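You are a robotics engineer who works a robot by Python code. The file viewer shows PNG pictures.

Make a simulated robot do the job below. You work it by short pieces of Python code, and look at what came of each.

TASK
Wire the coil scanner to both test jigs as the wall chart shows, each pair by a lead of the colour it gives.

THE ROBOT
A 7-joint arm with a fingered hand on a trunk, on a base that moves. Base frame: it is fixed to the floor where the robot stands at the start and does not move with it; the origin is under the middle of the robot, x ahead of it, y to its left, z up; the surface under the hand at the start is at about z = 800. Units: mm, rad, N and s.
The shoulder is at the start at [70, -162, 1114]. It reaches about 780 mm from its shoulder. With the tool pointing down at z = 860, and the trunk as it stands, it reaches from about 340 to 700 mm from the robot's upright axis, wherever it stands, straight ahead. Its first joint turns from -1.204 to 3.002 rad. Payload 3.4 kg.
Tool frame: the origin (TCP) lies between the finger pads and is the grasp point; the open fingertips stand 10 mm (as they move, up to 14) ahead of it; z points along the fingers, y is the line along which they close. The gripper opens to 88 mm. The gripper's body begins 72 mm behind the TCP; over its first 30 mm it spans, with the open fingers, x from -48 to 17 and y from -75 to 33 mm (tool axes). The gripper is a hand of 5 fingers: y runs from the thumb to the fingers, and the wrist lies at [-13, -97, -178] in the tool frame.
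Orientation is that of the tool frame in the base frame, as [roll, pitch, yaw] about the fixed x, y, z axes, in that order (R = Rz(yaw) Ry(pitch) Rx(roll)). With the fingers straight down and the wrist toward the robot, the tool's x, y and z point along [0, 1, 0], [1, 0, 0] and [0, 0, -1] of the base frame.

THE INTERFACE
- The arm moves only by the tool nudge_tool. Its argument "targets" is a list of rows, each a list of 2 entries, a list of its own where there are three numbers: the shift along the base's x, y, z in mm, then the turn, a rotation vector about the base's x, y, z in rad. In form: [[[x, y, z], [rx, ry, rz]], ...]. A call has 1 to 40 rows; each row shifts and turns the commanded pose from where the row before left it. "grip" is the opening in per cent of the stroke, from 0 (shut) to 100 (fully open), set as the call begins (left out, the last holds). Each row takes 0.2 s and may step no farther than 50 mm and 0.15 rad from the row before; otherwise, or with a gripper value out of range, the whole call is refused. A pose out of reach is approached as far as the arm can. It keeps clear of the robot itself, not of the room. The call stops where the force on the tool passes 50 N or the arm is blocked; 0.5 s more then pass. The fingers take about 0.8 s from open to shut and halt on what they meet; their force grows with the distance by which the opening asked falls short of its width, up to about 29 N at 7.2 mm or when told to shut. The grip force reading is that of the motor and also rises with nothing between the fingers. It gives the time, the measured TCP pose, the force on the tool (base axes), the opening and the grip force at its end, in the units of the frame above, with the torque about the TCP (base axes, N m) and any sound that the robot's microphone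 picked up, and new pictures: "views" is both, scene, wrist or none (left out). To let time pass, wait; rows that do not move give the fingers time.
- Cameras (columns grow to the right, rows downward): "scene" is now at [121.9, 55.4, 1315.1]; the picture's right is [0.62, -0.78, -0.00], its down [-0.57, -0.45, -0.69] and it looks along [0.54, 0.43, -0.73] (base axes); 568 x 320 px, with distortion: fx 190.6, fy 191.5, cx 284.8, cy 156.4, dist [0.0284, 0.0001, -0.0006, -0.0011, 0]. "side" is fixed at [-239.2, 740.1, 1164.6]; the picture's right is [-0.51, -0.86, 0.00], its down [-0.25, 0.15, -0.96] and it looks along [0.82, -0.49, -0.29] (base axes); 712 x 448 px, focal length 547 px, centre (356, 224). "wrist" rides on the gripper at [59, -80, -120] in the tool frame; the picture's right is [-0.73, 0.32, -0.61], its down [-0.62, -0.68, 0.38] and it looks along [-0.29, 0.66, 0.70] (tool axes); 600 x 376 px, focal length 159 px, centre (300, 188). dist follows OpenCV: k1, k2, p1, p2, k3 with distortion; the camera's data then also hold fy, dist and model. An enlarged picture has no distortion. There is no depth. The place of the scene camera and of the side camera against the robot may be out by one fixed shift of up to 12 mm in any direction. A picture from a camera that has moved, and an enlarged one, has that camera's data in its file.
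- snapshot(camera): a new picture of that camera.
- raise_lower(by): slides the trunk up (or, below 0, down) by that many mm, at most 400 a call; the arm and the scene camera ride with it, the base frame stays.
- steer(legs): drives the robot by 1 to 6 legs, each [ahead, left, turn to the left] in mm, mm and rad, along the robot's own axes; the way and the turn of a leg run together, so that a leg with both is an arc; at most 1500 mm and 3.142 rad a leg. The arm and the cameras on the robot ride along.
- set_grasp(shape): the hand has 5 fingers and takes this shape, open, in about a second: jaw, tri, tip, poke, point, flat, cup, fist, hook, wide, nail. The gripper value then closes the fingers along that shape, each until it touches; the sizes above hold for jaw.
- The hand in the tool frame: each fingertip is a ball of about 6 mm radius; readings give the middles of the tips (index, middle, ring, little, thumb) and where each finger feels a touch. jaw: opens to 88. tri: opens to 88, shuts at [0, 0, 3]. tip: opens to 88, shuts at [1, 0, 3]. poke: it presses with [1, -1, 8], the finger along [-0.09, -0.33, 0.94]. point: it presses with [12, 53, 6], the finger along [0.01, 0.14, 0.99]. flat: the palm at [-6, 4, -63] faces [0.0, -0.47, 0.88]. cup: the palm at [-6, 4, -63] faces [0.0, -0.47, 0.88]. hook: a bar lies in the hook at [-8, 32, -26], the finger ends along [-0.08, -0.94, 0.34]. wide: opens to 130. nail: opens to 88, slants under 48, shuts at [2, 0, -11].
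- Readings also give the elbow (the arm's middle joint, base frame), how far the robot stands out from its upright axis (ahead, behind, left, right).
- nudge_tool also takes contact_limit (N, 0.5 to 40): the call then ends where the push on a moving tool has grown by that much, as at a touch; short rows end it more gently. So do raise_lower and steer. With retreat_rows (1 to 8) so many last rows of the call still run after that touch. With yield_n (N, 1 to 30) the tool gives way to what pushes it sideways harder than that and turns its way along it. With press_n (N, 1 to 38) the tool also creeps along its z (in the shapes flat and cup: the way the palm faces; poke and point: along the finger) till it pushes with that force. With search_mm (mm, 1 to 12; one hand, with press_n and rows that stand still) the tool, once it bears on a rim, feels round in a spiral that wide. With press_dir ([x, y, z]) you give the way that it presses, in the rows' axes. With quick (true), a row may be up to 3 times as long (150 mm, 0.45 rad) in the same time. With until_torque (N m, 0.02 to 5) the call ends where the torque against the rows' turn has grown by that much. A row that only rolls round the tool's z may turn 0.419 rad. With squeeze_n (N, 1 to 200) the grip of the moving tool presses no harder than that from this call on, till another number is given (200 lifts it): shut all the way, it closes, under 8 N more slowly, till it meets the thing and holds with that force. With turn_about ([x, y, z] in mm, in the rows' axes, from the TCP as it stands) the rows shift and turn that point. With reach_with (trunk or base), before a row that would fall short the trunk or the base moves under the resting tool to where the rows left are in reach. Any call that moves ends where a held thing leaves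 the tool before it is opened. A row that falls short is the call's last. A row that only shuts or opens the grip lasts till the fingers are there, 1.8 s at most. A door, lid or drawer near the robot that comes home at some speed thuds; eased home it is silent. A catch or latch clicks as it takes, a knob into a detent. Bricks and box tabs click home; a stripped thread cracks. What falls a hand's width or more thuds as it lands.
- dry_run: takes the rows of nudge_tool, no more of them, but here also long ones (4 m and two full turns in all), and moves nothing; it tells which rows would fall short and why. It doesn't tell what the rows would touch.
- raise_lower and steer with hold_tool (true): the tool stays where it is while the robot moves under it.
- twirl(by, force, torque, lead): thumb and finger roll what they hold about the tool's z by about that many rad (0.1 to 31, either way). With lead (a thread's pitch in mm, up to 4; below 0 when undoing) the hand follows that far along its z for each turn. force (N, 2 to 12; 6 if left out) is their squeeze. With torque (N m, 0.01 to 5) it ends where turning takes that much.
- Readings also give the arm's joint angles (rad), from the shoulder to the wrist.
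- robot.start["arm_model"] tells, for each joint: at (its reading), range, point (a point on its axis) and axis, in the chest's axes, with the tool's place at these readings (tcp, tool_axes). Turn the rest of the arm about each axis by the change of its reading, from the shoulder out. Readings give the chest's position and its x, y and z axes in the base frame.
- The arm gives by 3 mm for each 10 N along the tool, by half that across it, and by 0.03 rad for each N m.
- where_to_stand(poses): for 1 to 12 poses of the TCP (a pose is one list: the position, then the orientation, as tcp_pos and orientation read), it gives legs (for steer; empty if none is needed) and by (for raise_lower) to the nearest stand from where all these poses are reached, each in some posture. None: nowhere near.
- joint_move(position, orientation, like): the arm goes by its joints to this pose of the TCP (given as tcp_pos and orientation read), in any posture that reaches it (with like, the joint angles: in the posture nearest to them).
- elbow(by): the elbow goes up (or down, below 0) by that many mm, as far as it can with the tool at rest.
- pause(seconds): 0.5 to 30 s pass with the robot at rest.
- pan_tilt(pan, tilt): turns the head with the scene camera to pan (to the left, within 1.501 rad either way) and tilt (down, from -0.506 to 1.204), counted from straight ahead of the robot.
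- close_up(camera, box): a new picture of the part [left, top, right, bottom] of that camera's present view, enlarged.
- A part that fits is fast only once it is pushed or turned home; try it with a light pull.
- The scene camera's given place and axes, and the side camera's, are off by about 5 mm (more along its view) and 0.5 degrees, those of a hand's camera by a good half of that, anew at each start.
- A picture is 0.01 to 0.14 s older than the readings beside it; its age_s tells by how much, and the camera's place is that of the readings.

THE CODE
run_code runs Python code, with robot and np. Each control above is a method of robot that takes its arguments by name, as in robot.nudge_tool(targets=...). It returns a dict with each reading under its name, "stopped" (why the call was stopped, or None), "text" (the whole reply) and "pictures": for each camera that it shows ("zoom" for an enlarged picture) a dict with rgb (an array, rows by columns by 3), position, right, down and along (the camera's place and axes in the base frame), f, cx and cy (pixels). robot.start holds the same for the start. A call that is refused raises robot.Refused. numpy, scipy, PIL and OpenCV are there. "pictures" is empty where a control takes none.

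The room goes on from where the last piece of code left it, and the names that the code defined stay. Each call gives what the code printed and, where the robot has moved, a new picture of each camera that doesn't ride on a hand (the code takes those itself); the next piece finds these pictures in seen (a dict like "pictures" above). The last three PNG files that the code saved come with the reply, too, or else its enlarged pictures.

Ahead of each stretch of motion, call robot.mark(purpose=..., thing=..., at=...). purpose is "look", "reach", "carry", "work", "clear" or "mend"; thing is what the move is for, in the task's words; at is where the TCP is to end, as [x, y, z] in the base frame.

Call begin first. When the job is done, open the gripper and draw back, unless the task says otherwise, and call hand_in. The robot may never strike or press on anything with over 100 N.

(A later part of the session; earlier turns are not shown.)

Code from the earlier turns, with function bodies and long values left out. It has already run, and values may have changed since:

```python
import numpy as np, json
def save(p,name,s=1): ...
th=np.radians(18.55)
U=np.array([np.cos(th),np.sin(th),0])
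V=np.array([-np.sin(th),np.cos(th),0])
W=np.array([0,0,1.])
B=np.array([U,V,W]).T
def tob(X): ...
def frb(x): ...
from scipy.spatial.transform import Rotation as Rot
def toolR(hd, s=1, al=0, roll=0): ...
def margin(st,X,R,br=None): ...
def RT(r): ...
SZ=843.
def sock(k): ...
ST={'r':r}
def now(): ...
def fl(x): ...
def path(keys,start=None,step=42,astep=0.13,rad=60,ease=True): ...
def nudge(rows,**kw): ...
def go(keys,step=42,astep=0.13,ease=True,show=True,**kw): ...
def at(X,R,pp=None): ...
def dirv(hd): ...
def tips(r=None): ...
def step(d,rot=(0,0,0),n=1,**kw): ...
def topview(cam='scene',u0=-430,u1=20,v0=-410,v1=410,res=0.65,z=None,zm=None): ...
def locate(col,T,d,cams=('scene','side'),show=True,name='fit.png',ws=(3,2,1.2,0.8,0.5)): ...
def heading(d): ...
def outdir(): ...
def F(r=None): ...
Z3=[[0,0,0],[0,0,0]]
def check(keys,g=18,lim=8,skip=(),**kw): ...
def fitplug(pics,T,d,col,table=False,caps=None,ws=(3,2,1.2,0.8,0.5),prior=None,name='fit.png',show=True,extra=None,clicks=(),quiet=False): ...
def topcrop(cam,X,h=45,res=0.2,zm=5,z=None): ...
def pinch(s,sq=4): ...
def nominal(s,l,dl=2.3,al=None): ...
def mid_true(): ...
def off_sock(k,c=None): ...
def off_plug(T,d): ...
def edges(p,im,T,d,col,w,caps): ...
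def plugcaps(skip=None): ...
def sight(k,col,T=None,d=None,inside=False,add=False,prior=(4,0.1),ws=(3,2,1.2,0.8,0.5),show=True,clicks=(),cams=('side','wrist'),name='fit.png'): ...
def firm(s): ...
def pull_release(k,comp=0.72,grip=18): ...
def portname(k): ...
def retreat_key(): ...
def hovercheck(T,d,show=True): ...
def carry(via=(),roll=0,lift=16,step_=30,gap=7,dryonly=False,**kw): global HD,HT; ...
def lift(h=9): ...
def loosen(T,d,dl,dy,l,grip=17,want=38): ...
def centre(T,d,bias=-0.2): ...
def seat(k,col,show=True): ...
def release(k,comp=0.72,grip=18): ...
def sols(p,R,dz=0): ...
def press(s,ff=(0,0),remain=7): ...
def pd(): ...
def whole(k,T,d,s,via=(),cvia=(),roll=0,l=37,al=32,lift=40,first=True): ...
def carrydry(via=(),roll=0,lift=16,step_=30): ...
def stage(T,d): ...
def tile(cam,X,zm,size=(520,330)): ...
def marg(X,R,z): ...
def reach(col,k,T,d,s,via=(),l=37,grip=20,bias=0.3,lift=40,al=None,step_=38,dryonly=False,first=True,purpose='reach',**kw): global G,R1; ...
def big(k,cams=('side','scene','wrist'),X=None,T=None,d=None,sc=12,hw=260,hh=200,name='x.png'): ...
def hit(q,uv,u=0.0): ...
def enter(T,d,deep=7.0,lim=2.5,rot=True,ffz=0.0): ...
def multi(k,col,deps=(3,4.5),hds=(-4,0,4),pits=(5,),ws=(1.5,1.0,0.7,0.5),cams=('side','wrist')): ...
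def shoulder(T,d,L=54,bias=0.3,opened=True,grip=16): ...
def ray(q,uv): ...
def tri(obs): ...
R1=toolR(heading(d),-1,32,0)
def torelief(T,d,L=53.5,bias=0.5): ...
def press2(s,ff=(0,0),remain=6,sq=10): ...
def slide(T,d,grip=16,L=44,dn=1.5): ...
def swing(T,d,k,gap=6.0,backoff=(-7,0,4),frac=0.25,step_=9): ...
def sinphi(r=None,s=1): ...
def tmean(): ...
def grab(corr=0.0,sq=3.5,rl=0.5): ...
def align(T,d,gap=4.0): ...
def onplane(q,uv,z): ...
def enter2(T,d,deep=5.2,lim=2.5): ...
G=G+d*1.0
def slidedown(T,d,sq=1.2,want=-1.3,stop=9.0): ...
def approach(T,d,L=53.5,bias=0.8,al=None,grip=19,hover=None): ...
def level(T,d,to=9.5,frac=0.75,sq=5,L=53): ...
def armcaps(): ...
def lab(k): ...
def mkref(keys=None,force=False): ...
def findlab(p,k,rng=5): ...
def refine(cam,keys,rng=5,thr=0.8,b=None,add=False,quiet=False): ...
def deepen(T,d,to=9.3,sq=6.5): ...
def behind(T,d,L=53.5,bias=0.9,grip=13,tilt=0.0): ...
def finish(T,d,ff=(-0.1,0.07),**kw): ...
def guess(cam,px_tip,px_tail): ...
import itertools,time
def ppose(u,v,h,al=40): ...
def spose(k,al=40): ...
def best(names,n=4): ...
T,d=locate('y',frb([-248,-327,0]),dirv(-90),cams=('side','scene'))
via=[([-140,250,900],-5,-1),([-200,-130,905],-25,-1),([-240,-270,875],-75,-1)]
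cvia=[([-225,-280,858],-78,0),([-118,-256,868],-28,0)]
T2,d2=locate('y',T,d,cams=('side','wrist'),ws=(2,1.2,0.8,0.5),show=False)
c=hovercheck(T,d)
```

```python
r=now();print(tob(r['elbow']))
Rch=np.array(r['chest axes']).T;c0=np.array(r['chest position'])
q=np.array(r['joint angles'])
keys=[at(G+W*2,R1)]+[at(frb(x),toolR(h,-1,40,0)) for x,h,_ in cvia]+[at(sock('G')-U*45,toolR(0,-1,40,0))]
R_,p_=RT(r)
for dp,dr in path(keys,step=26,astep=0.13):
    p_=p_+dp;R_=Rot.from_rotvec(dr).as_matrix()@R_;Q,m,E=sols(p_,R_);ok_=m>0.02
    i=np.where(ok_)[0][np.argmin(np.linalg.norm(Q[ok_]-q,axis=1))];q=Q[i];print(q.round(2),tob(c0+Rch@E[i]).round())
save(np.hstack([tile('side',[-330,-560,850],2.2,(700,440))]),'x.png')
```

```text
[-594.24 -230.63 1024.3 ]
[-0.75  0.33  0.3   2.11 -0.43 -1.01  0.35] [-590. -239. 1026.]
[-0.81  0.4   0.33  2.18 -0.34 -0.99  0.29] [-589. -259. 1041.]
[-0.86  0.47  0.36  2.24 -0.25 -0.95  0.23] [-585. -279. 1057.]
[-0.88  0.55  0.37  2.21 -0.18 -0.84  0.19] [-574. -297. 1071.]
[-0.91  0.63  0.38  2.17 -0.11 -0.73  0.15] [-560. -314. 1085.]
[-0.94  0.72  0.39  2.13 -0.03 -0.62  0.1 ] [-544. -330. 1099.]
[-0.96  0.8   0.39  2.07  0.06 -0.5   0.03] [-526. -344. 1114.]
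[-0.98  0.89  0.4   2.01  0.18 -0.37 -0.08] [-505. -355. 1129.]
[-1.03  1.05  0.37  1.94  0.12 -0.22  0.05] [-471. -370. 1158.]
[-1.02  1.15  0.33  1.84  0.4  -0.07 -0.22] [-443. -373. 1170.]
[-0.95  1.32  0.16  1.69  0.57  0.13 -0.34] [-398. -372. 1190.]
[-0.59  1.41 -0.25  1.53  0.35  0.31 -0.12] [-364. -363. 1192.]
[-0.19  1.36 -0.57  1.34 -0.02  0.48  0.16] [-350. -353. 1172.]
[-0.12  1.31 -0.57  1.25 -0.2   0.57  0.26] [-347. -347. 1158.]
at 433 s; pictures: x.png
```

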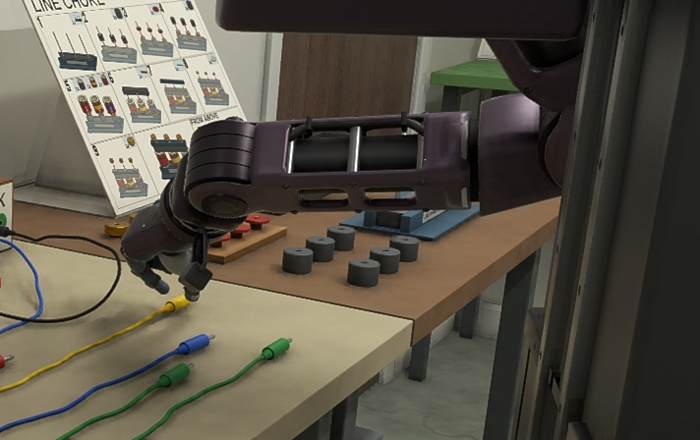

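```python
ok=grab(c,sq=4)
if ok and carrydry(via=cvia,step_=26):
    T,d=carry(via=cvia,lift=13,step_=26);print(now()['time'])
    if T is not None: T,d,ok=enter2(T,d,deep=7.5,lim=3.5);print(ok)
```

```text
touch down: heights [0.3, 1.3] F [0.79 0.47 1.2 ] [[2.1, 15.5, 10.4], None, None, None, [3.5, -18.9, 10.5]] stop
pinch dist 20.6 gap 0.5 gf 4.3 below [3.2, 1.6] F [1.05 1.23 2.4 ] [ 0.3 10.1  4.8] [ -0.4 -10.4   2.5]
carry+push: 18 every row is in reach
clear: {} | every row is in reach
go 14 rows; err [-0.94  1.31 -2.23] [ 0.02 -0.22 -0.16] F [-0.1  -0.28  0.7 ] gap 2.0 2.6 q [-0.18  1.29 -0.48  1.27 -0.25  0.56  0.29] cz 1255.7 stop None
held: gap 2.0 [0.6, 2.4]
wrist marks K(0.4 1.0) 'H(0.6 1.0) 'J(0.5 1.1) corr [ 0.32 -0.38 -1.03] res 0.2
sight G: depth -6.85 dv -2.02 dz -0.10 hd -4.3 pitch 2.4 n [38, 19] res 0.10 sd [0.27 0.47 0.21] corr [ 0.19 -0.42 -1.17] | tips to plug axis (out,y,l) (-0.08, 0.14, 39.7)
439.2
enter: depth by arm 6.1 F [-1.89  0.96  0.1 ] 3.1 [0.7, 1.7] 19.5 stopped in row 5: the force on the tool  t 441.0
wrist marks K(-0.3 1.1) 'H(-0.6 0.8) 'J(-0.4 0.9) corr [-0.74  0.32 -0.67] res 0.4
sight G: depth 5.87 dv -0.01 dz 0.48 hd 0.5 pitch 2.9 n [28, 19] res 0.12 sd [0.27 0.19 0.22] corr [-0.92  0.27 -0.8 ] | tips to plug axis (out,y,l) (2.5, 1.0, 40.5)
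True
at 441 s; pictures: scene, side, fit.png
```

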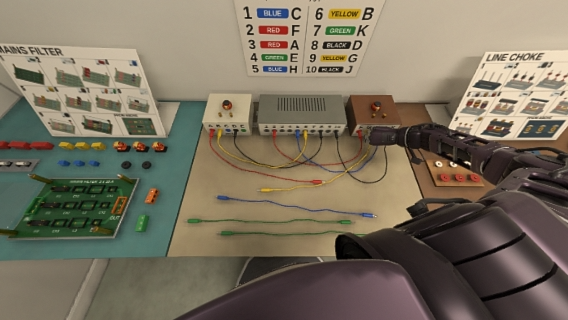

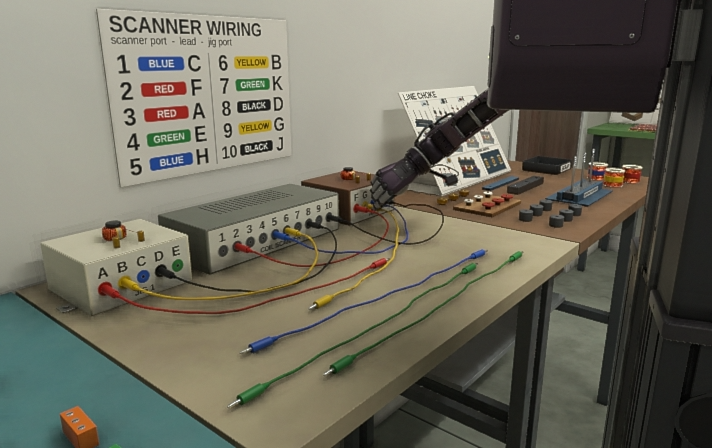

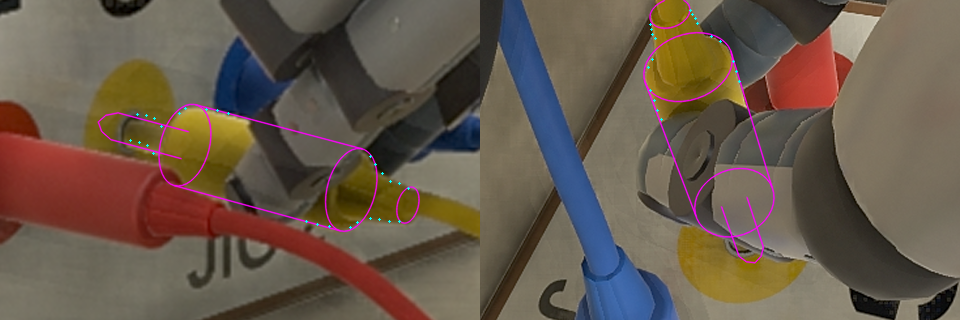

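```python
T,d,ok=deepen(T,d);print(ok)
if ok: T,d,ok=finish(T,d,tilt=-3,bias=1.2)
```

```text
deepen: F [-3.89  0.69 -1.  ] dist 18.9 6.6 [0.8, 0.4]
wrist marks K(1.5 -1.2) 'H(1.9 -0.9) 'J(1.7 -0.9) corr [ 0.91 -1.53  0.73] res 0.2
sight G: depth 9.48 dv 0.18 dz 0.32 hd 1.4 pitch 2.2 n [22, 19] res 0.09 sd [0.22 0.19 0.16] corr [ 0.88 -1.55  0.72] | tips to plug axis (out,y,l) (3.72, 1.92, 38.0)
True
wrist marks K(-0.0 0.4) 'H(0.0 0.3) 'J(0.0 0.5) corr [ 0.05  0.   -0.37] res 0.4
sight G: depth 9.53 dv 0.13 dz 0.15 hd 0.6 pitch 1.5 n [17, 5] res 0.04 sd [0.31 0.22 0.19] corr [ 0.17  0.01 -0.38] | tips to plug axis (out,y,l) (-1.45, -2.64, 54.8)
trim [ 0.   -1.34  0.47]
relief pinch: dist 13.8 [1.5, 1.1] [1.49 0.02 0.8 ] 5.6
pinch off centre
at 446 s; pictures: scene, side, fit.png
```

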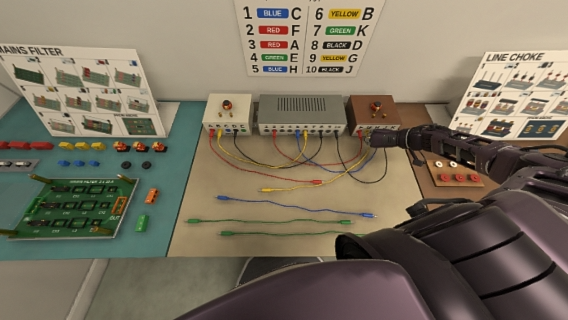

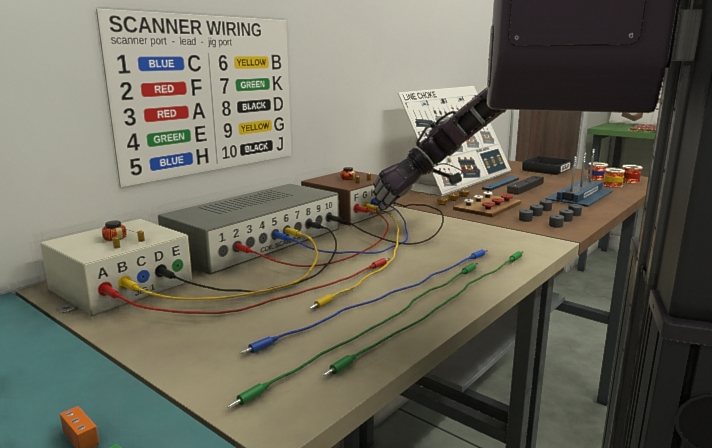

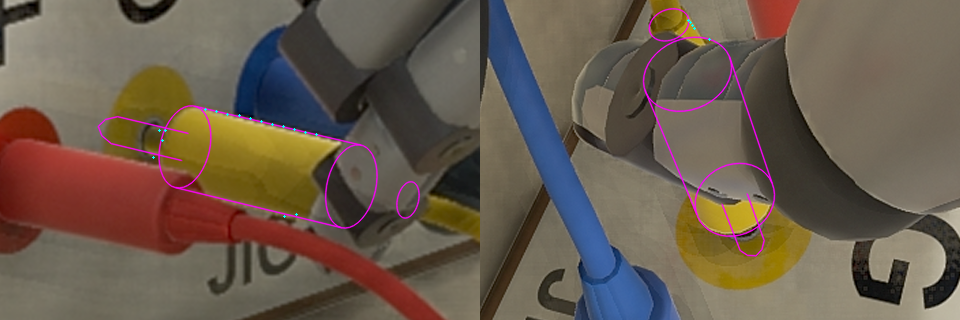

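```python
T,d=sight('G','y',T,d,prior=(1.5,0.04),inside=True,ws=(1.5,1.0,0.7,0.5));print(np.array(off_sock('G')[:3]))
dl=off_plug(T,d)[0];est=0.5*dl+0.5*(tmean()-0.45)/0.7;print(est)
if est<1.0:
    ok=press2(-1,ff=(-0.1,0.07),remain=16-(T-sock('G'))@U,sq=10)
    dep,n,im=seat('G','y');print('snap',ok,'seat',round(dep,1),n);save(im,'s.png')
```

```text
wrist marks K(0.1 -0.1) 'H(0.0 -0.2) 'J(0.1 -0.1) corr [-0.12 -0.11  0.18] res 0.3
sight G: depth 9.60 dv 0.06 dz 0.31 hd 0.3 pitch 2.7 n [20, 0] res 0.08 sd [0.38 0.3  0.21] corr [-0.12 -0.11  0.18] | tips to plug axis (out,y,l) (2.26, 0.64, 56.4)
[-0.07  0.88 46.8 ]
1.737142857142857
at 446 s; pictures: fit.png
```

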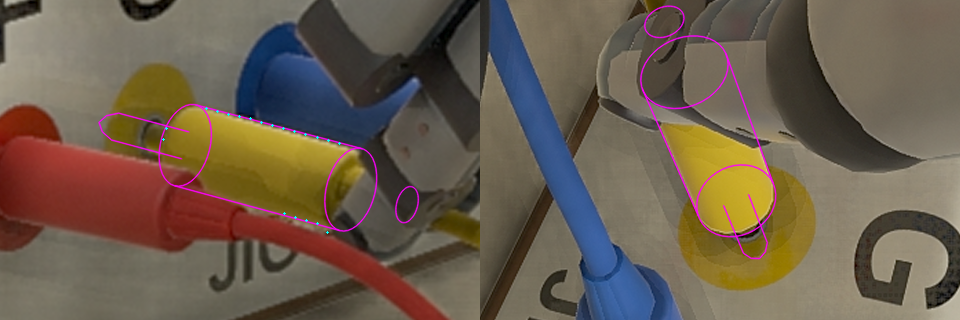

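```python
def repinch(dz,du=0.0):
    r=nudge([Z3,[fl(W*dz+U*du),[0,0,0]]],grip=9);r=nudge([Z3],grip=0,squeeze_n=5);print('relief pinch: dist',pd(),sinphi(),F(),now()['gripper_force']);m=tmean()
    return pd()>11.5 and m is not None and -1.9<m<1.1
ok=repinch(-2.2,2.5)
if ok:
    ok=press2(-1,ff=(-0.08,0.2),remain=6.4,sq=10)
    dep,n,im=seat('G','y');print('snap',ok,'seat',round(dep,1),n);save(im,'s.png')
```

```text
relief pinch: dist 15.1 [-0.4, 0.3] [-0.48 -0.79  0.  ] 5.1
 push [-10.56   0.63  -0.8 ] [] u -38.8 [-0.5, -1.7] dist 13.6 9.5
 push [-11.82   1.27  -4.5 ] [] u -37.0 [-2.0, -4.1] dist 8.5 10.2
snap False seat 12.3 [15]
at 450 s; pictures: scene, side, s.png
```

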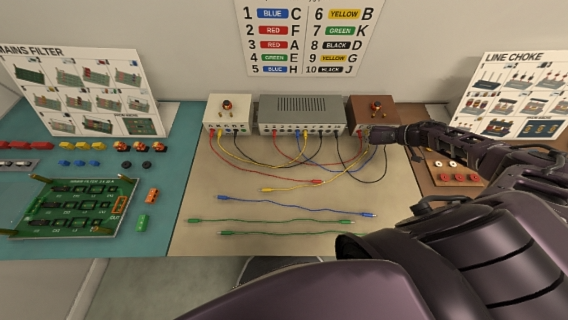

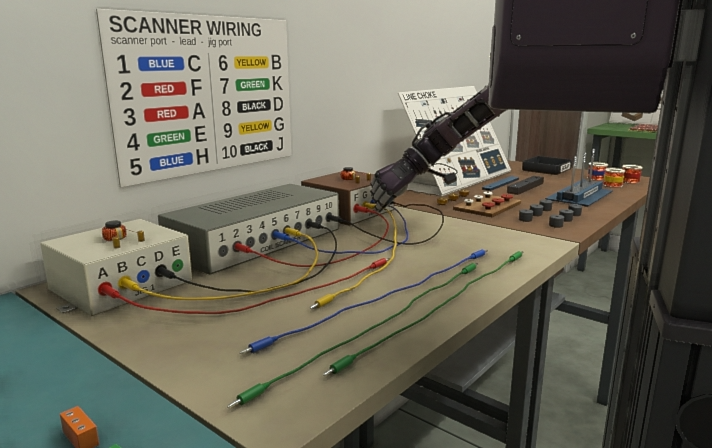

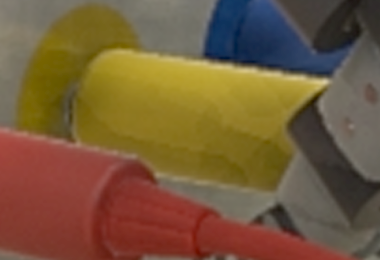

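```python
def again(k,col,dep=12.3):
    f=F();robot.mark(purpose='mend',thing=ST['thing'],at=fl(np.array(now()['tcp_pos'])-U*3))
    r=step([f[0]*0.72,-ST['lat'][0]*0.5,0],n=2)
    z=tob(sum(tips())/2)[2]-SZ;dz=-np.clip(z-F()[2]*0.45,-6,6)*0.8-0.5
    r=nudge([[fl(-U*1.5),[0,0,0]],[fl(-U*2+W*dz),[0,0,0]],Z3,Z3],grip=10);print(F(),pd(),tob(sum(tips())/2))
    T,d=sight(k,col,sock(k)+U*dep,U,prior=(1.5,0.04),inside=True,ws=(1.5,1.0,0.7,0.5));dl_,dy,l=off_plug(T,d);a,b,_,yv=off_sock(k);print(a,b)
    o=outdir()*((dl_+a)/2+0.6)*0.75+yv*(dy+b)/2*0.6+U*(l-53.5)*0.7;print('trim',o@B)
    if np.linalg.norm(o)>0.7: r=nudge([[fl(o),[0,0,0]]])
    r=nudge([Z3],grip=0,squeeze_n=5);print('relief pinch: dist',pd(),sinphi(),F(),r['gripper_force']);m=tmean()
    return T,d,(pd()>11.5 and m is not None and -1.6<m<1.2)
T,d,ok=again('G','y')
if ok:
    ok=press2(-1,ff=(-0.1,0.05),remain=16-(T-sock('G'))@U,sq=10)
    dep,n,im=seat('G','y');print('snap',ok,'seat',round(dep,1),n);save(im,'s.png')
```

```text
[ 0.57 -0.19 -0.4 ] 21.8 [ -39.96 -257.52  835.48]
wrist marks K(-0.7 -0.3) 'H(-0.4 -0.3) 'J(-0.5 -0.2) corr [0.56 0.64 0.16] res 0.3
sight G: depth 12.45 dv 0.21 dz -0.17 hd 1.2 pitch -1.5 n [23, 10] res 0.07 sd [0.26 0.24 0.22] corr [0.67 0.67 0.17] | tips to plug axis (out,y,l) (-2.21, 0.95, 51.4)
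-1.0201017241779422 1.8258204072343072
trim [-1.47  0.8   0.76]
relief pinch: dist 14.4 [0.5, 1.8] [-0.06  1.08  0.2 ] 4.7
 push [-9.52  0.28  0.8 ] [] u -41.5 [-1.4, 0.3] dist 12.9 10.2
 push [-10.66  -0.6    1.  ] ['heard: snap'] u -36.7 [-2.1, -0.2] dist 12.9 10.3
 home [-13.5   1.    0.7] u -36.2 12.8
snap True seat 15.5 [10]
at 456 s; pictures: scene, side, fit.png, s.png
```

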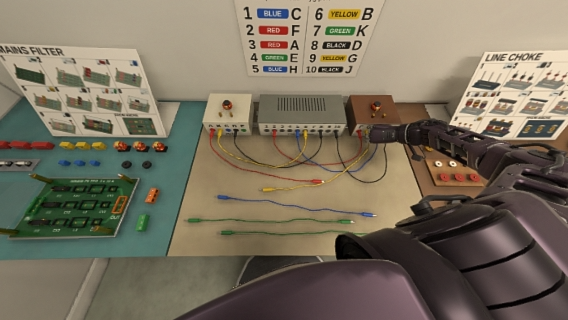

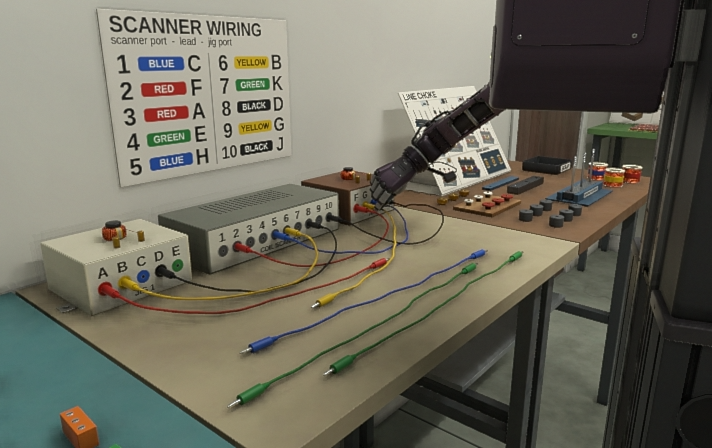

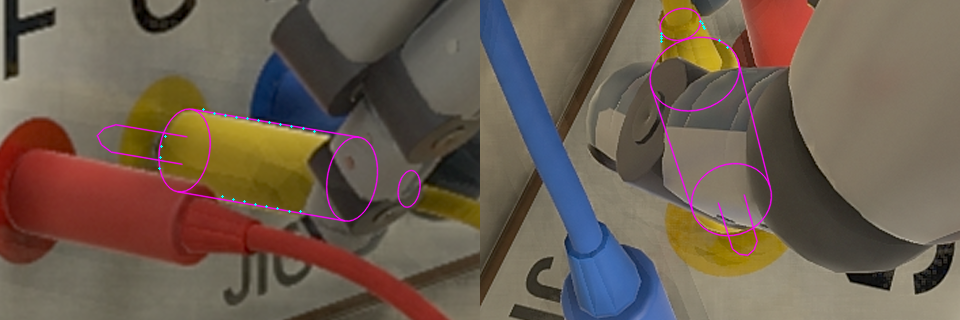

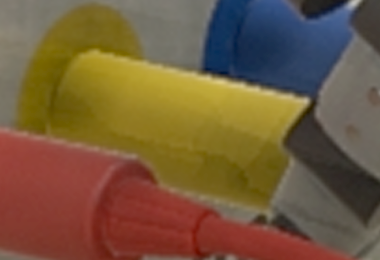

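```python
release('G',comp=0.75,grip=10)
tip,tail=guess('side',(309,308),(333,296));d0=(tip-tail)/np.linalg.norm(tip-tail)
T,d=locate('y',tip,d0,cams=('side','scene'),ws=(4,3,2,1.2,0.8,0.5));print(tob(T),heading(d))
via=[([-130,-190,900],10,-1),([-225,20,885],65,-1)]
cvia=[([-235,40,850],80,0),([-185,-70,872],35,0),([-110,-104,862],5,0)]
whole('9',T,d,-1,via=via,cvia=cvia,al=40,l=38)
reach('y','9',T,d,-1,via=via,dryonly=True,step_=45,al=40,l=38)
tv=topview('scene',u0=-400,res=0.7,zm=2);save(tv,'tv.png')
```

```text
open 10.1 [ 0.6  -0.41 -0.3 ]
fit tip [-231.42  154.59  806.55] hd 92.8 pitch 0.0 n [58, 61] med res 0.09 sd [0.07 0.12 0.  ]
[-231.42  154.59  806.55] 92.80767144420906
whole: 11 rows; every row is in reach
clear: {'plugH': (5.3, 'thumb', 0.02)} | every row is in reach
at 458 s; pictures: scene, side, fit.png, tv.png
```

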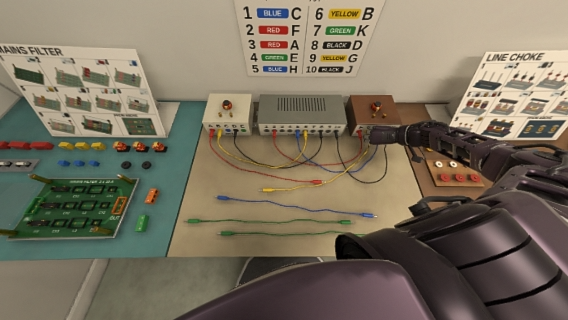

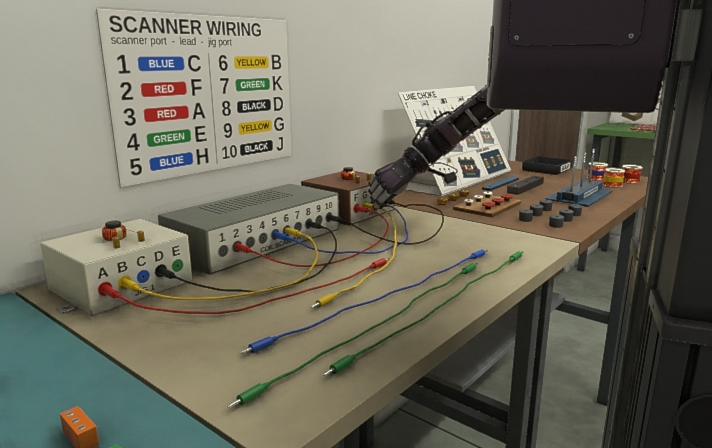

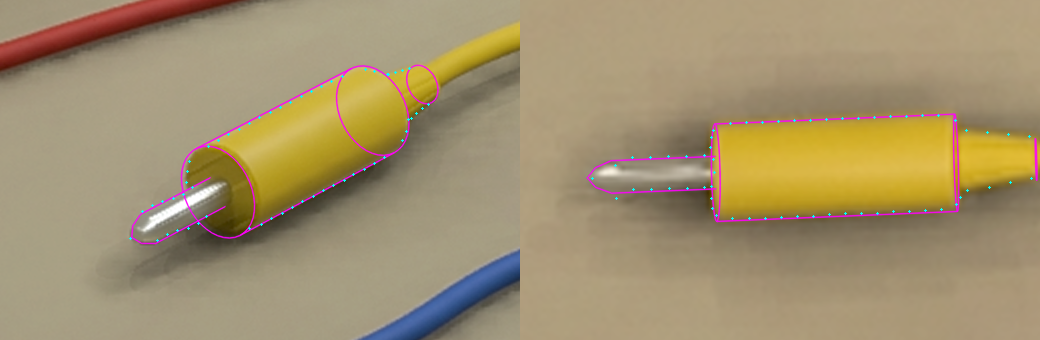

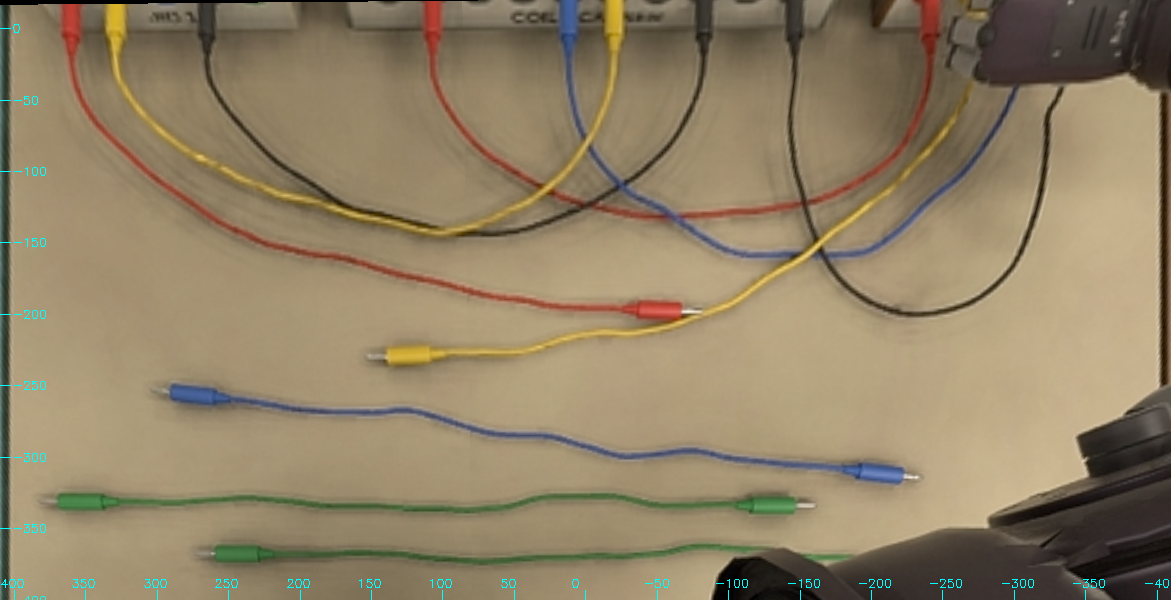

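```python
cvia=[([-250,35,842],85,0),([-225,-70,868],45,0),([-120,-104,866],6,0)]
r=whole('9',T,d,-1,via=via,cvia=cvia,al=40,l=38)
if r['text'].startswith('every'):
    reach('y','9',T,d,-1,via=via,step_=45,al=40,l=38)
    c=hovercheck(T,d)
```

```text
whole: 11 rows; every row is in reach
clear: {'plugH': (5.3, 'thumb', 0.02)} | every row is in reach
go 15 rows; err [-0.72 -0.96  0.15] [-0.07  0.15  0.09] F [-0.38  0.44  0.3 ] gap 17.1 0.0 q [ 0.69  0.75 -1.28  1.55 -1.22  1.17  0.49] cz 1255.0 stop None
hover: wrist-vs-fixed lateral -2.5 along -0.6, hd diff 0.8 n [30]; tips lateral off 0.8, height 12.8
at 462 s; pictures: scene, side, h.png
```

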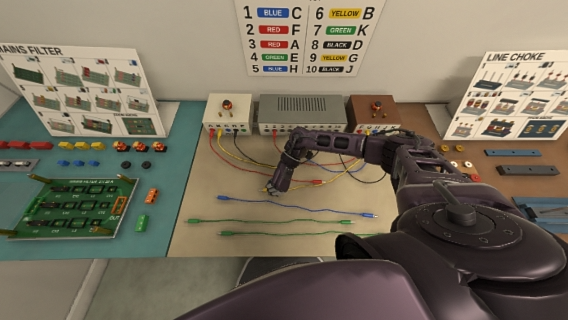

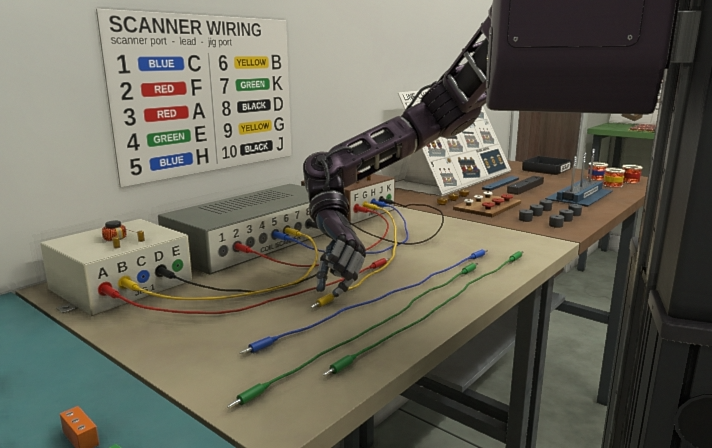

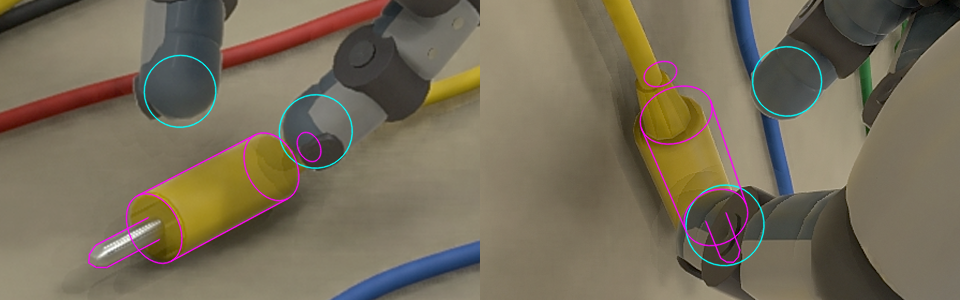

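```python
ok=grab(c*0.7,sq=4)
if ok and carrydry(via=cvia,step_=27):
    T,d=carry(via=cvia,lift=13,step_=27);print(now()['time'])
    if T is not None: T,d,ok=enter2(T,d,deep=7.5,lim=3.5);print(ok)
```

```text
touch down: heights [0.5, 0.4] F [ 0.18 -1.01  0.7 ] [[1.9, 15.9, 10.2], None, None, None, [3.3, -17.6, 10.2]] stop
pinch dist 22.0 gap 2.5 gf 3.5 below [4.4, 1.4] F [-1.52 -0.12  2.6 ] [ 0.6 11.8  2.9] [ -0.5 -10.2   2.8]
carry+push: 23 every row is in reach
clear: {} | every row is in reach
go 19 rows; err [ 1.28  1.41 -2.83] [ 0.11  0.01 -0.02] F [-0.28  0.41  0.3 ] gap 5.0 2.9 q [ 0.48  1.28 -1.25  1.64  0.23  0.05 -0.04] cz 1256.1 stop None
held: gap 5.0 [-0.1, 0.8]
wrist marks '10(-1.2 0.0) corr [-0.28  1.01 -0.01] res 0.2
sight 9: depth -7.60 dv 2.11 dz -1.44 hd 0.4 pitch 2.3 n [39, 23] res 0.06 sd [0.31 0.4  0.19] corr [-0.3   1.02 -0.03] | tips to plug axis (out,y,l) (1.58, -0.82, 36.0)
469.5
enter: depth by arm 5.0 F [-3.07 -0.33  0.4 ] 3.2 [-0.0, 1.0] 18.7  t 471.0
wrist marks '10(-0.7 -0.7) corr [-0.07  0.67  0.69] res 0.2
sight 9: depth 5.22 dv -0.04 dz 0.15 hd -0.7 pitch 0.6 n [36, 22] res 0.07 sd [0.2  0.17 0.13] corr [0.06 0.67 0.7 ] | tips to plug axis (out,y,l) (1.51, 0.31, 35.9)
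True
at 471 s; pictures: scene, side, fit.png
```

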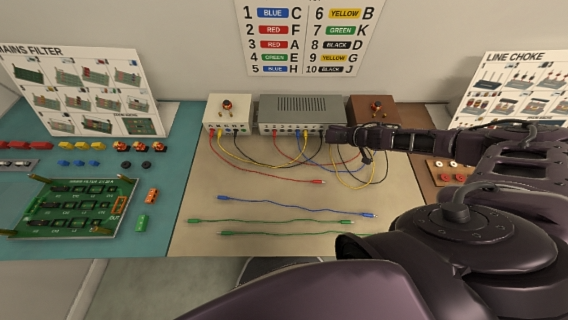

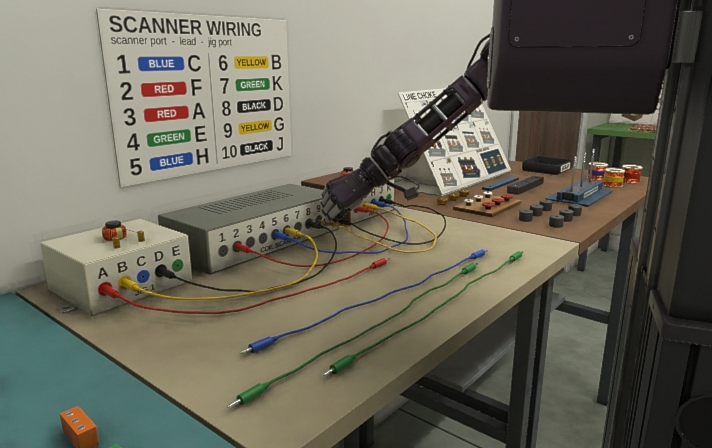

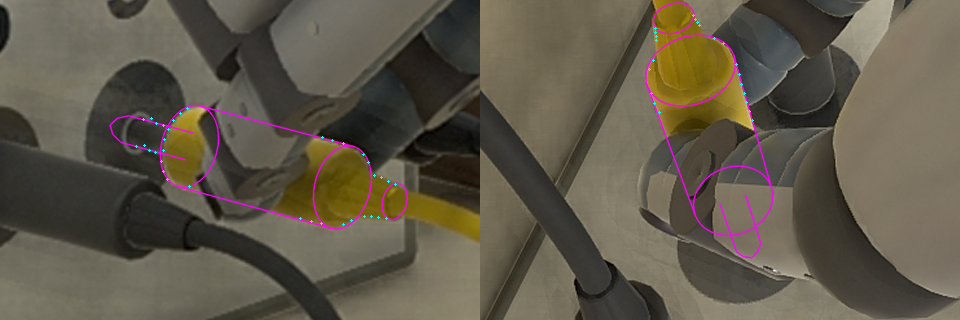

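```python
def behind(T,d,L=53.0,bias=0.7,grip=13,tilt=0.0):
    k,s=ST['k'],ST['s'];dl_,dy,l=off_plug(T,d);a,b,_,yv=off_sock(k);f0=max(0,-F()[0]);m=tmean()
    pl=dl_ if m is None else 0.55*dl_+0.45*(m-0.45)/0.7           # tips above the plug axis
    est=pl-(dl_-a)*0.7                                            # ... and above a line close to the socket's axis
    o=outdir()*(est+bias)+yv*(dy+b)/2*0.3;bk=-U*(L-l);rv=-V*np.radians(tilt);w=(0.1,0.4,0.5) if est+bias>0 else (0.6,0.4,0.0)
    robot.mark(purpose='work',thing=ST['thing'],at=fl(np.array(now()['tcp_pos'])+o+bk+U*8))
    r=nudge([[fl(-U*f0*0.45),[0,0,0]]]+[[fl(o*a_+bk*b_),fl(rv*b_)] for a_,b_ in zip(w,(0.25,0.45,0.3))],grip=grip)
    T,d=sight(k,ST['col'],T,d,prior=(1.5,0.04),inside=True,ws=(1.5,1.0,0.7,0.5));dl_,dy,l=off_plug(T,d);a,b,_,yv=off_sock(k)
    o=outdir()*(0.35*dl_+0.65*a+bias)*0.5+yv*(dy+b)/2*0.5+U*(l-L)*0.5;print('to socket axis %.1f %.1f'%(a,b),'trim',o@B)
    if np.linalg.norm(o)>0.9: r=nudge([[fl(o),[0,0,0]]])
    r=nudge([Z3],grip=0,squeeze_n=5);print('relief pinch: dist',pd(),sinphi(s=s),F(),r['gripper_force'])
    m=tmean();droop=dl_-a
    return T,d,(pd()>11.5 and m is not None and -1.7<m-0.3*droop<1.35)
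T,d,ok=deepen(T,d);print(ok)
if ok: T,d,ok=finish(T,d)
```

```text
deepen: F [-3.95  1.13  0.2 ] dist 18.7 6.2 [-0.3, -0.2]
wrist marks  corr [0. 0. 0.] res None
sight 9: depth 9.92 dv 0.03 dz 0.13 hd 0.5 pitch 0.1 n [28, 22] res 0.07 sd [0.24 0.19 0.19] corr [-0.22 -0.43 -0.06] | tips to plug axis (out,y,l) (1.8, 0.86, 35.2)
True
wrist marks '10(0.7 -0.9) corr [ 0.3  -0.55  0.76] res 0.2
sight 9: depth 10.08 dv 0.17 dz -0.00 hd 1.0 pitch 0.1 n [22, 10] res 0.09 sd [0.23 0.22 0.2 ] corr [ 0.92 -0.37  0.7 ] | tips to plug axis (out,y,l) (-0.27, 0.37, 52.7)
to socket axis -0.4 1.1 trim [-0.15  0.38 -0.18]
relief pinch: dist 14.2 [1.1, 0.4] [-0.21  1.23 -0.2 ] 4.5
 push [-12.51   2.03   0.7 ] [] u -40.7 [1.6, 0.9] dist 12.8 10.2
 push [-13.02   1.47   0.  ] ['heard: snap'] u -34.4 [0.4, 0.9] dist 12.8 10.6
snap True seat 15.7 [22]
at 476 s; pictures: scene, side, fit.png, s.png
```

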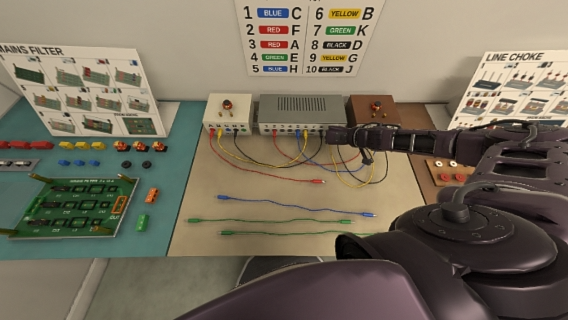

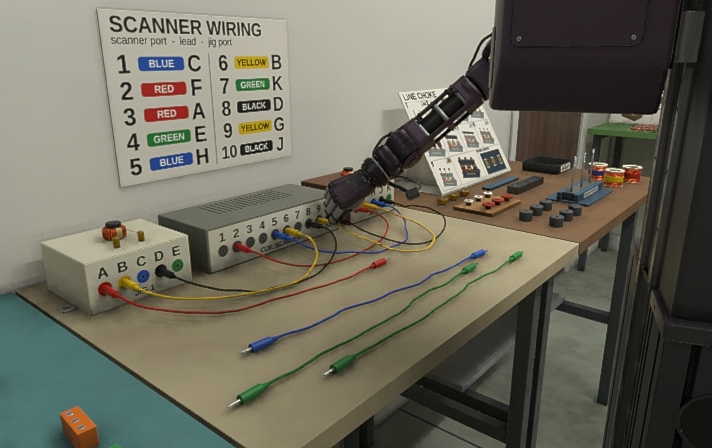

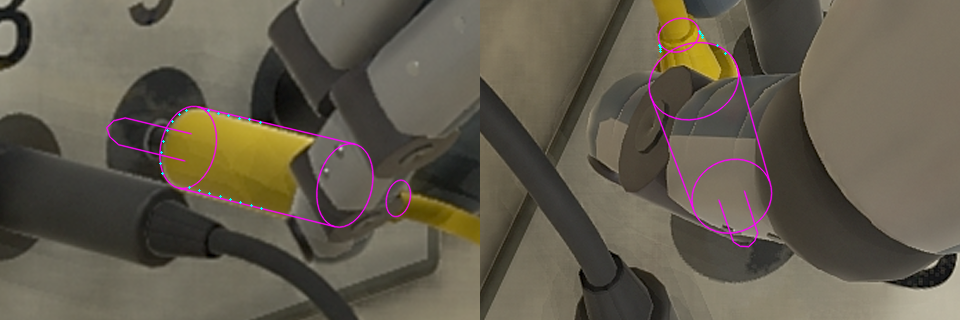

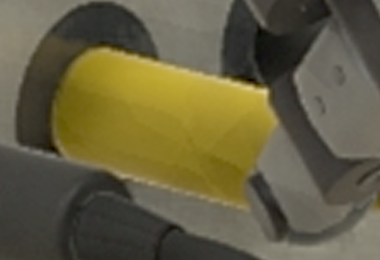

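```python
r=step([2.0,0,0]);print(F())
release('9',comp=0.75,grip=11)
T,d=locate('r',frb([-200,-83,0]),dirv(-90),cams=('side','scene'),ws=(4,3,2,1.2,0.8,0.5));print(tob(T),heading(d));g_=tob(T-d*38)
PS={'r2R':ppose(g_[0],g_[1],heading(d)),'3':spose('3'),'b2L':ppose(-258,265,83),'C':spose('C'),'b2Rd':ppose(-290,-65,-108),'1':spose('1'),'g1L':ppose(-332,344,90),'E':spose('E'),'g1Rd':ppose(-330,-75,-98),'4':spose('4')}
res=[]
for u,v,h,z in itertools.product((-620,-650,-680,-710,-740),(140,170,200,230,260),(20,30,40,50),(1255,1290,1320,1350)):
    if np.hypot(u+410,v-390)<310: continue
    res.append(((u,v,h,z),{n:margin((u,v,h,z),*PS[n])[0] for n in PS}))
for s_,m in sorted(res,key=lambda x:-min(x[1].values()))[:10]: print(s_,{k:round(float(m[k]),2) for k in m})
```

```text
[-13.97   0.84   2.2 ]
open 7.7 [ 0.09 -0.03 -0.3 ]
fit tip [-199.45  -81.79  806.55] hd -91.7 pitch 0.0 n [61, 62] med res 0.08 sd [0.07 0.1  0.  ]
[-199.45  -81.79  806.55] -91.66370345555333
(-710, 260, 40, 1255) {'r2R': 0.43, '3': 0.6, 'b2L': 0.47, 'C': 0.93, 'b2Rd': 0.36, '1': 0.78, 'g1L': 0.65, 'E': 0.91, 'g1Rd': 0.34, '4': 0.46}
(-710, 230, 50, 1290) {'r2R': 0.45, '3': 0.5, 'b2L': 0.49, 'C': 0.85, 'b2Rd': 0.33, '1': 0.69, 'g1L': 0.72, 'E': 0.83, 'g1Rd': 0.31, '4': 0.34}
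(-710, 200, 50, 1290) {'r2R': 0.39, '3': 0.61, 'b2L': 0.53, 'C': 0.84, 'b2Rd': 0.31, '1': 0.76, 'g1L': 0.73, 'E': 0.85, 'g1Rd': 0.3, '4': 0.5}
(-740, 200, 50, 1255) {'r2R': 0.45, '3': 0.56, 'b2L': 0.45, 'C': 0.8, 'b2Rd': 0.37, '1': 0.71, 'g1L': 0.65, 'E': 0.81, 'g1Rd': 0.3, '4': 0.44}
(-710, 230, 40, 1290) {'r2R': 0.37, '3': 0.51, 'b2L': 0.48, 'C': 0.77, 'b2Rd': 0.29, '1': 0.68, 'g1L': 0.68, 'E': 0.78, 'g1Rd': 0.33, '4': 0.38}
(-740, 230, 40, 1255) {'r2R': 0.41, '3': 0.44, 'b2L': 0.4, 'C': 0.72, 'b2Rd': 0.33, '1': 0.62, 'g1L': 0.6, 'E': 0.73, 'g1Rd': 0.29, '4': 0.29}
(-710, 230, 50, 1255) {'r2R': 0.44, '3': 0.69, 'b2L': 0.52, 'C': 1.0, 'b2Rd': 0.35, '1': 0.86, 'g1L': 0.74, 'E': 0.98, 'g1Rd': 0.29, '4': 0.57}
(-710, 260, 50, 1255) {'r2R': 0.4, '3': 0.57, 'b2L': 0.48, 'C': 1.0, 'b2Rd': 0.33, '1': 0.78, 'g1L': 0.72, 'E': 0.95, 'g1Rd': 0.28, '4': 0.41}
(-680, 230, 50, 1290) {'r2R': 0.39, '3': 0.72, 'b2L': 0.61, 'C': 1.02, 'b2Rd': 0.3, '1': 0.88, 'g1L': 0.82, 'E': 1.0, 'g1Rd': 0.28, '4': 0.6}
(-710, 260, 30, 1255) {'r2R': 0.34, '3': 0.56, 'b2L': 0.43, 'C': 0.82, 'b2Rd': 0.27, '1': 0.72, 'g1L': 0.59, 'E': 0.83, 'g1Rd': 0.31, '4': 0.44}
at 479 s; pictures: scene, side, fit.png
```

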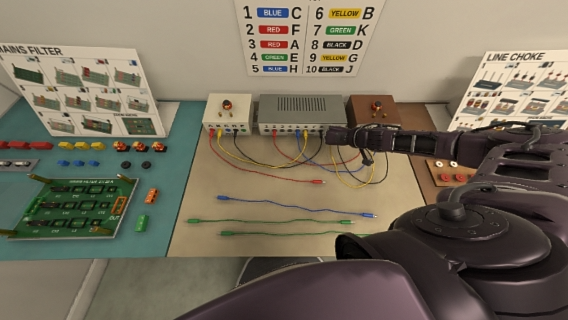

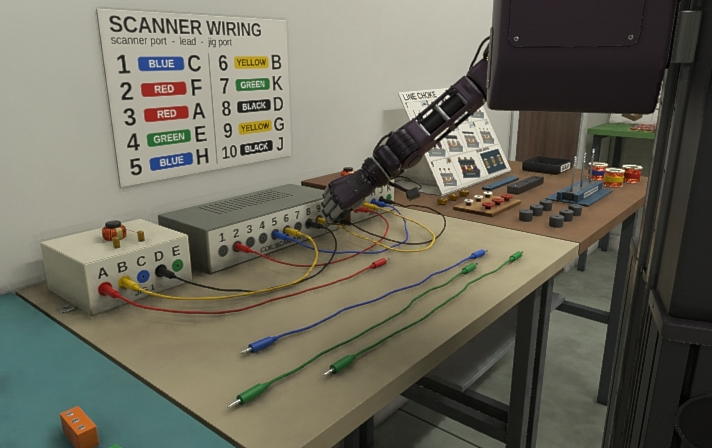

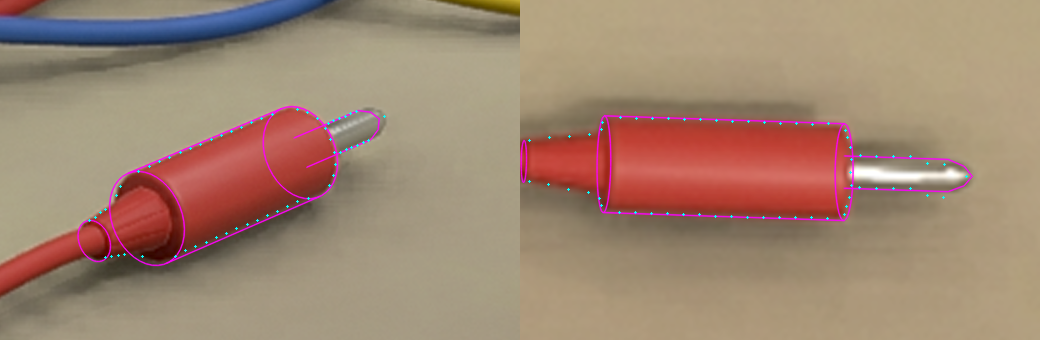

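```python
print('side cam at',tob([-239.2,740.1,1164.6]))
def stand():
    x,y,h=now()['robot x, y, heading'];b=tob([x,y,0]);return b[0],b[1],np.degrees(h-th)
def leg_to(u,v,h):
    u0,v0,h0=stand();a=np.radians(h0);D=np.array([[np.cos(a),np.sin(a)],[-np.sin(a),np.cos(a)]])@[u-u0,v-v0];t=np.radians(h-h0)
    Vm=np.array([[np.sin(t),-(1-np.cos(t))],[1-np.cos(t),np.sin(t)]])/t if abs(t)>1e-3 else np.eye(2);w=np.linalg.solve(Vm,D);return [float(w[0]),float(w[1]),float(t)]
print(stand(),leg_to(-710,240,42))
keys=[retreat_key(),at(frb([-150,-70,915]),toolR(-12,-1,40,0))]
check(keys,g=11,lim=6,step=38,astep=0.14);print(margin((-710,240,42,1255),*keys[-1])[0])
robot.mark(purpose='clear',thing='yellow lead, plug in 9',at=fl(keys[-1][0]))
go(keys,step=38,astep=0.14)
robot.mark(purpose='reach',thing='red lead, plug for 3',at=fl(T-d*38))
r=robot.steer(legs=[leg_to(-710,240,42)],hold_tool=True);ST['r']=r;print(stand(),r['stopped'],r['joint angles'],tob(r['tcp_pos']),tob(r['elbow']))
```

```text
side cam at [-757.88  672.04 1164.6 ]
(np.float64(-582.2694554270316), np.float64(53.5301337285886), np.float64(19.846502547305263)) [-13.835600660224014, 227.0152196514225, 0.3866514713816999]
clear: {'plug9': (4.0, 'index', 0.05)} | every row is in reach
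0.6108165738767934
go 5 rows; err [-1.58 -1.8  -1.  ] [-0.06  0.26  0.22] F [-0.29 -0.85  0.7 ] gap 7.2 0.2 q [-0.35  1.43 -0.5   2.35 -0.22 -0.59  0.45] cz 1255.7 stop None
(np.float64(-710.5117706117807), np.float64(235.26224040227325), np.float64(42.53563123448586)) None [-0.436, 1.833, -1.307, 1.51, -1.6, -1.073, 2.569] [-152.22  -69.92  915.3 ] [-322.24  -39.7  1295.2 ]
at 486 s; pictures: scene, side
```

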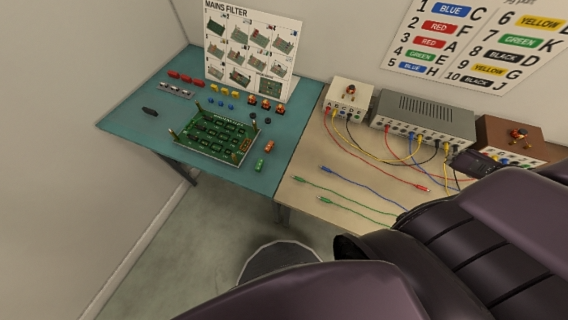

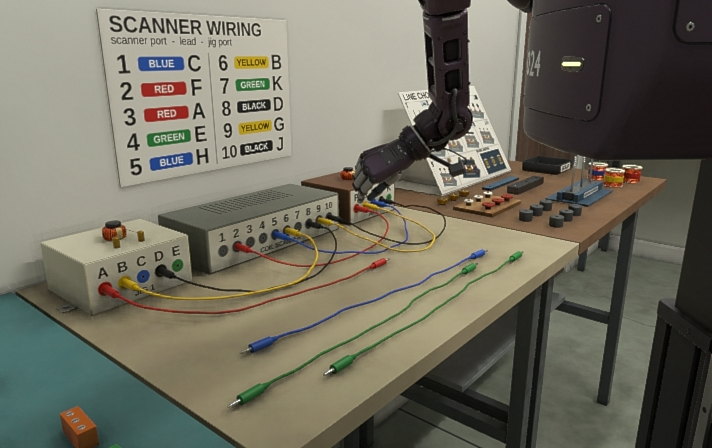

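```python
ST['k']='3';refine('scene',['C','E','1','3','4','7'],rng=8);ST['k']='4';refine('wrist',['1','3','4','7'],rng=8)
T,d=locate('r',T,d,cams=('side','scene'),ws=(3,2,1.2,0.8,0.5));print(tob(T),heading(d))
cvia=[([-195,0,850],-70,0),([-130,65,866],-15,0)]
for via in ([([-185,-55,885],-60,-1)],[([-200,-30,890],-55,-1)]):
    whole('3',T,d,-1,via=via,cvia=cvia,al=40,l=38,first=False)
    reach('r','3',T,d,-1,via=via,dryonly=True,step_=40,al=40,l=38,first=False)
```

```text
scene marks E(0.2 -0.4) 1(0.2 -0.4) 3(0.0 -0.6) 4(0.2 -0.5) 7(-0.2 -0.5) corr [ 0.47 -0.63 -0.41] res 1.4
wrist marks 3(0.2 -1.4) 4(0.1 -1.3) corr [0.28 0.08 0.69] res 0.2
fit tip [-199.29  -81.91  806.55] hd -91.1 pitch 0.0 n [62, 62] med res 0.10 sd [0.07 0.1  0.  ]
[-199.29  -81.91  806.55] -91.07539387718427
whole: 8 rows; every row is in reach
clear: {} | every row is in reach
whole: 8 rows; every row is in reach
clear: {} | every row is in reach
at 486 s; pictures: scene, side, fit.png
```

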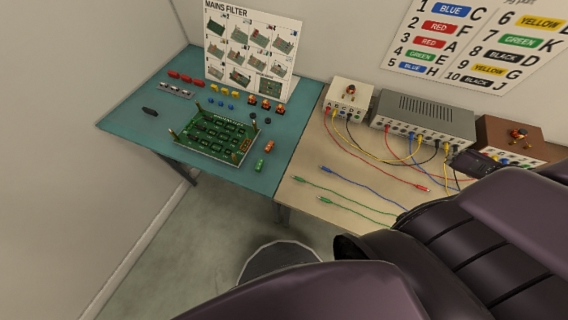

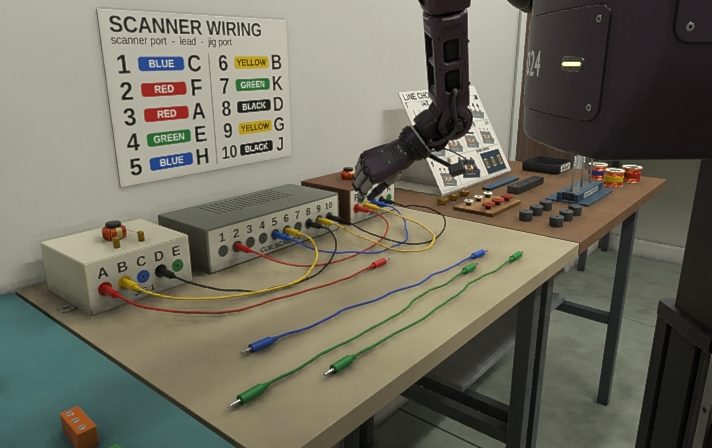

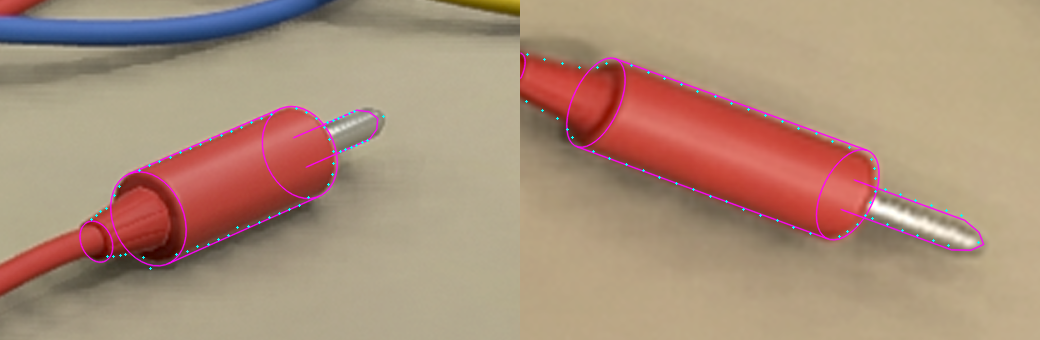

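```python
via=[([-185,-55,885],-60,-1)]
reach('r','3',T,d,-1,via=via,step_=40,al=40,l=38,first=False)
c=hovercheck(T,d)
```

```text
clear: {} | every row is in reach
go 12 rows; err [-0.26  1.22  0.45] [0.01 0.11 0.04] F [-0.03  0.54 -0.2 ] gap 15.2 0.1 q [-0.16  1.48 -0.96  1.83  0.15 -1.28  1.7 ] cz 1253.8 stop None
hover: wrist-vs-fixed lateral 1.0 along 0.8, hd diff -1.1 n [34]; tips lateral off -0.5, height 13.3
at 490 s; pictures: scene, side, h.png
```

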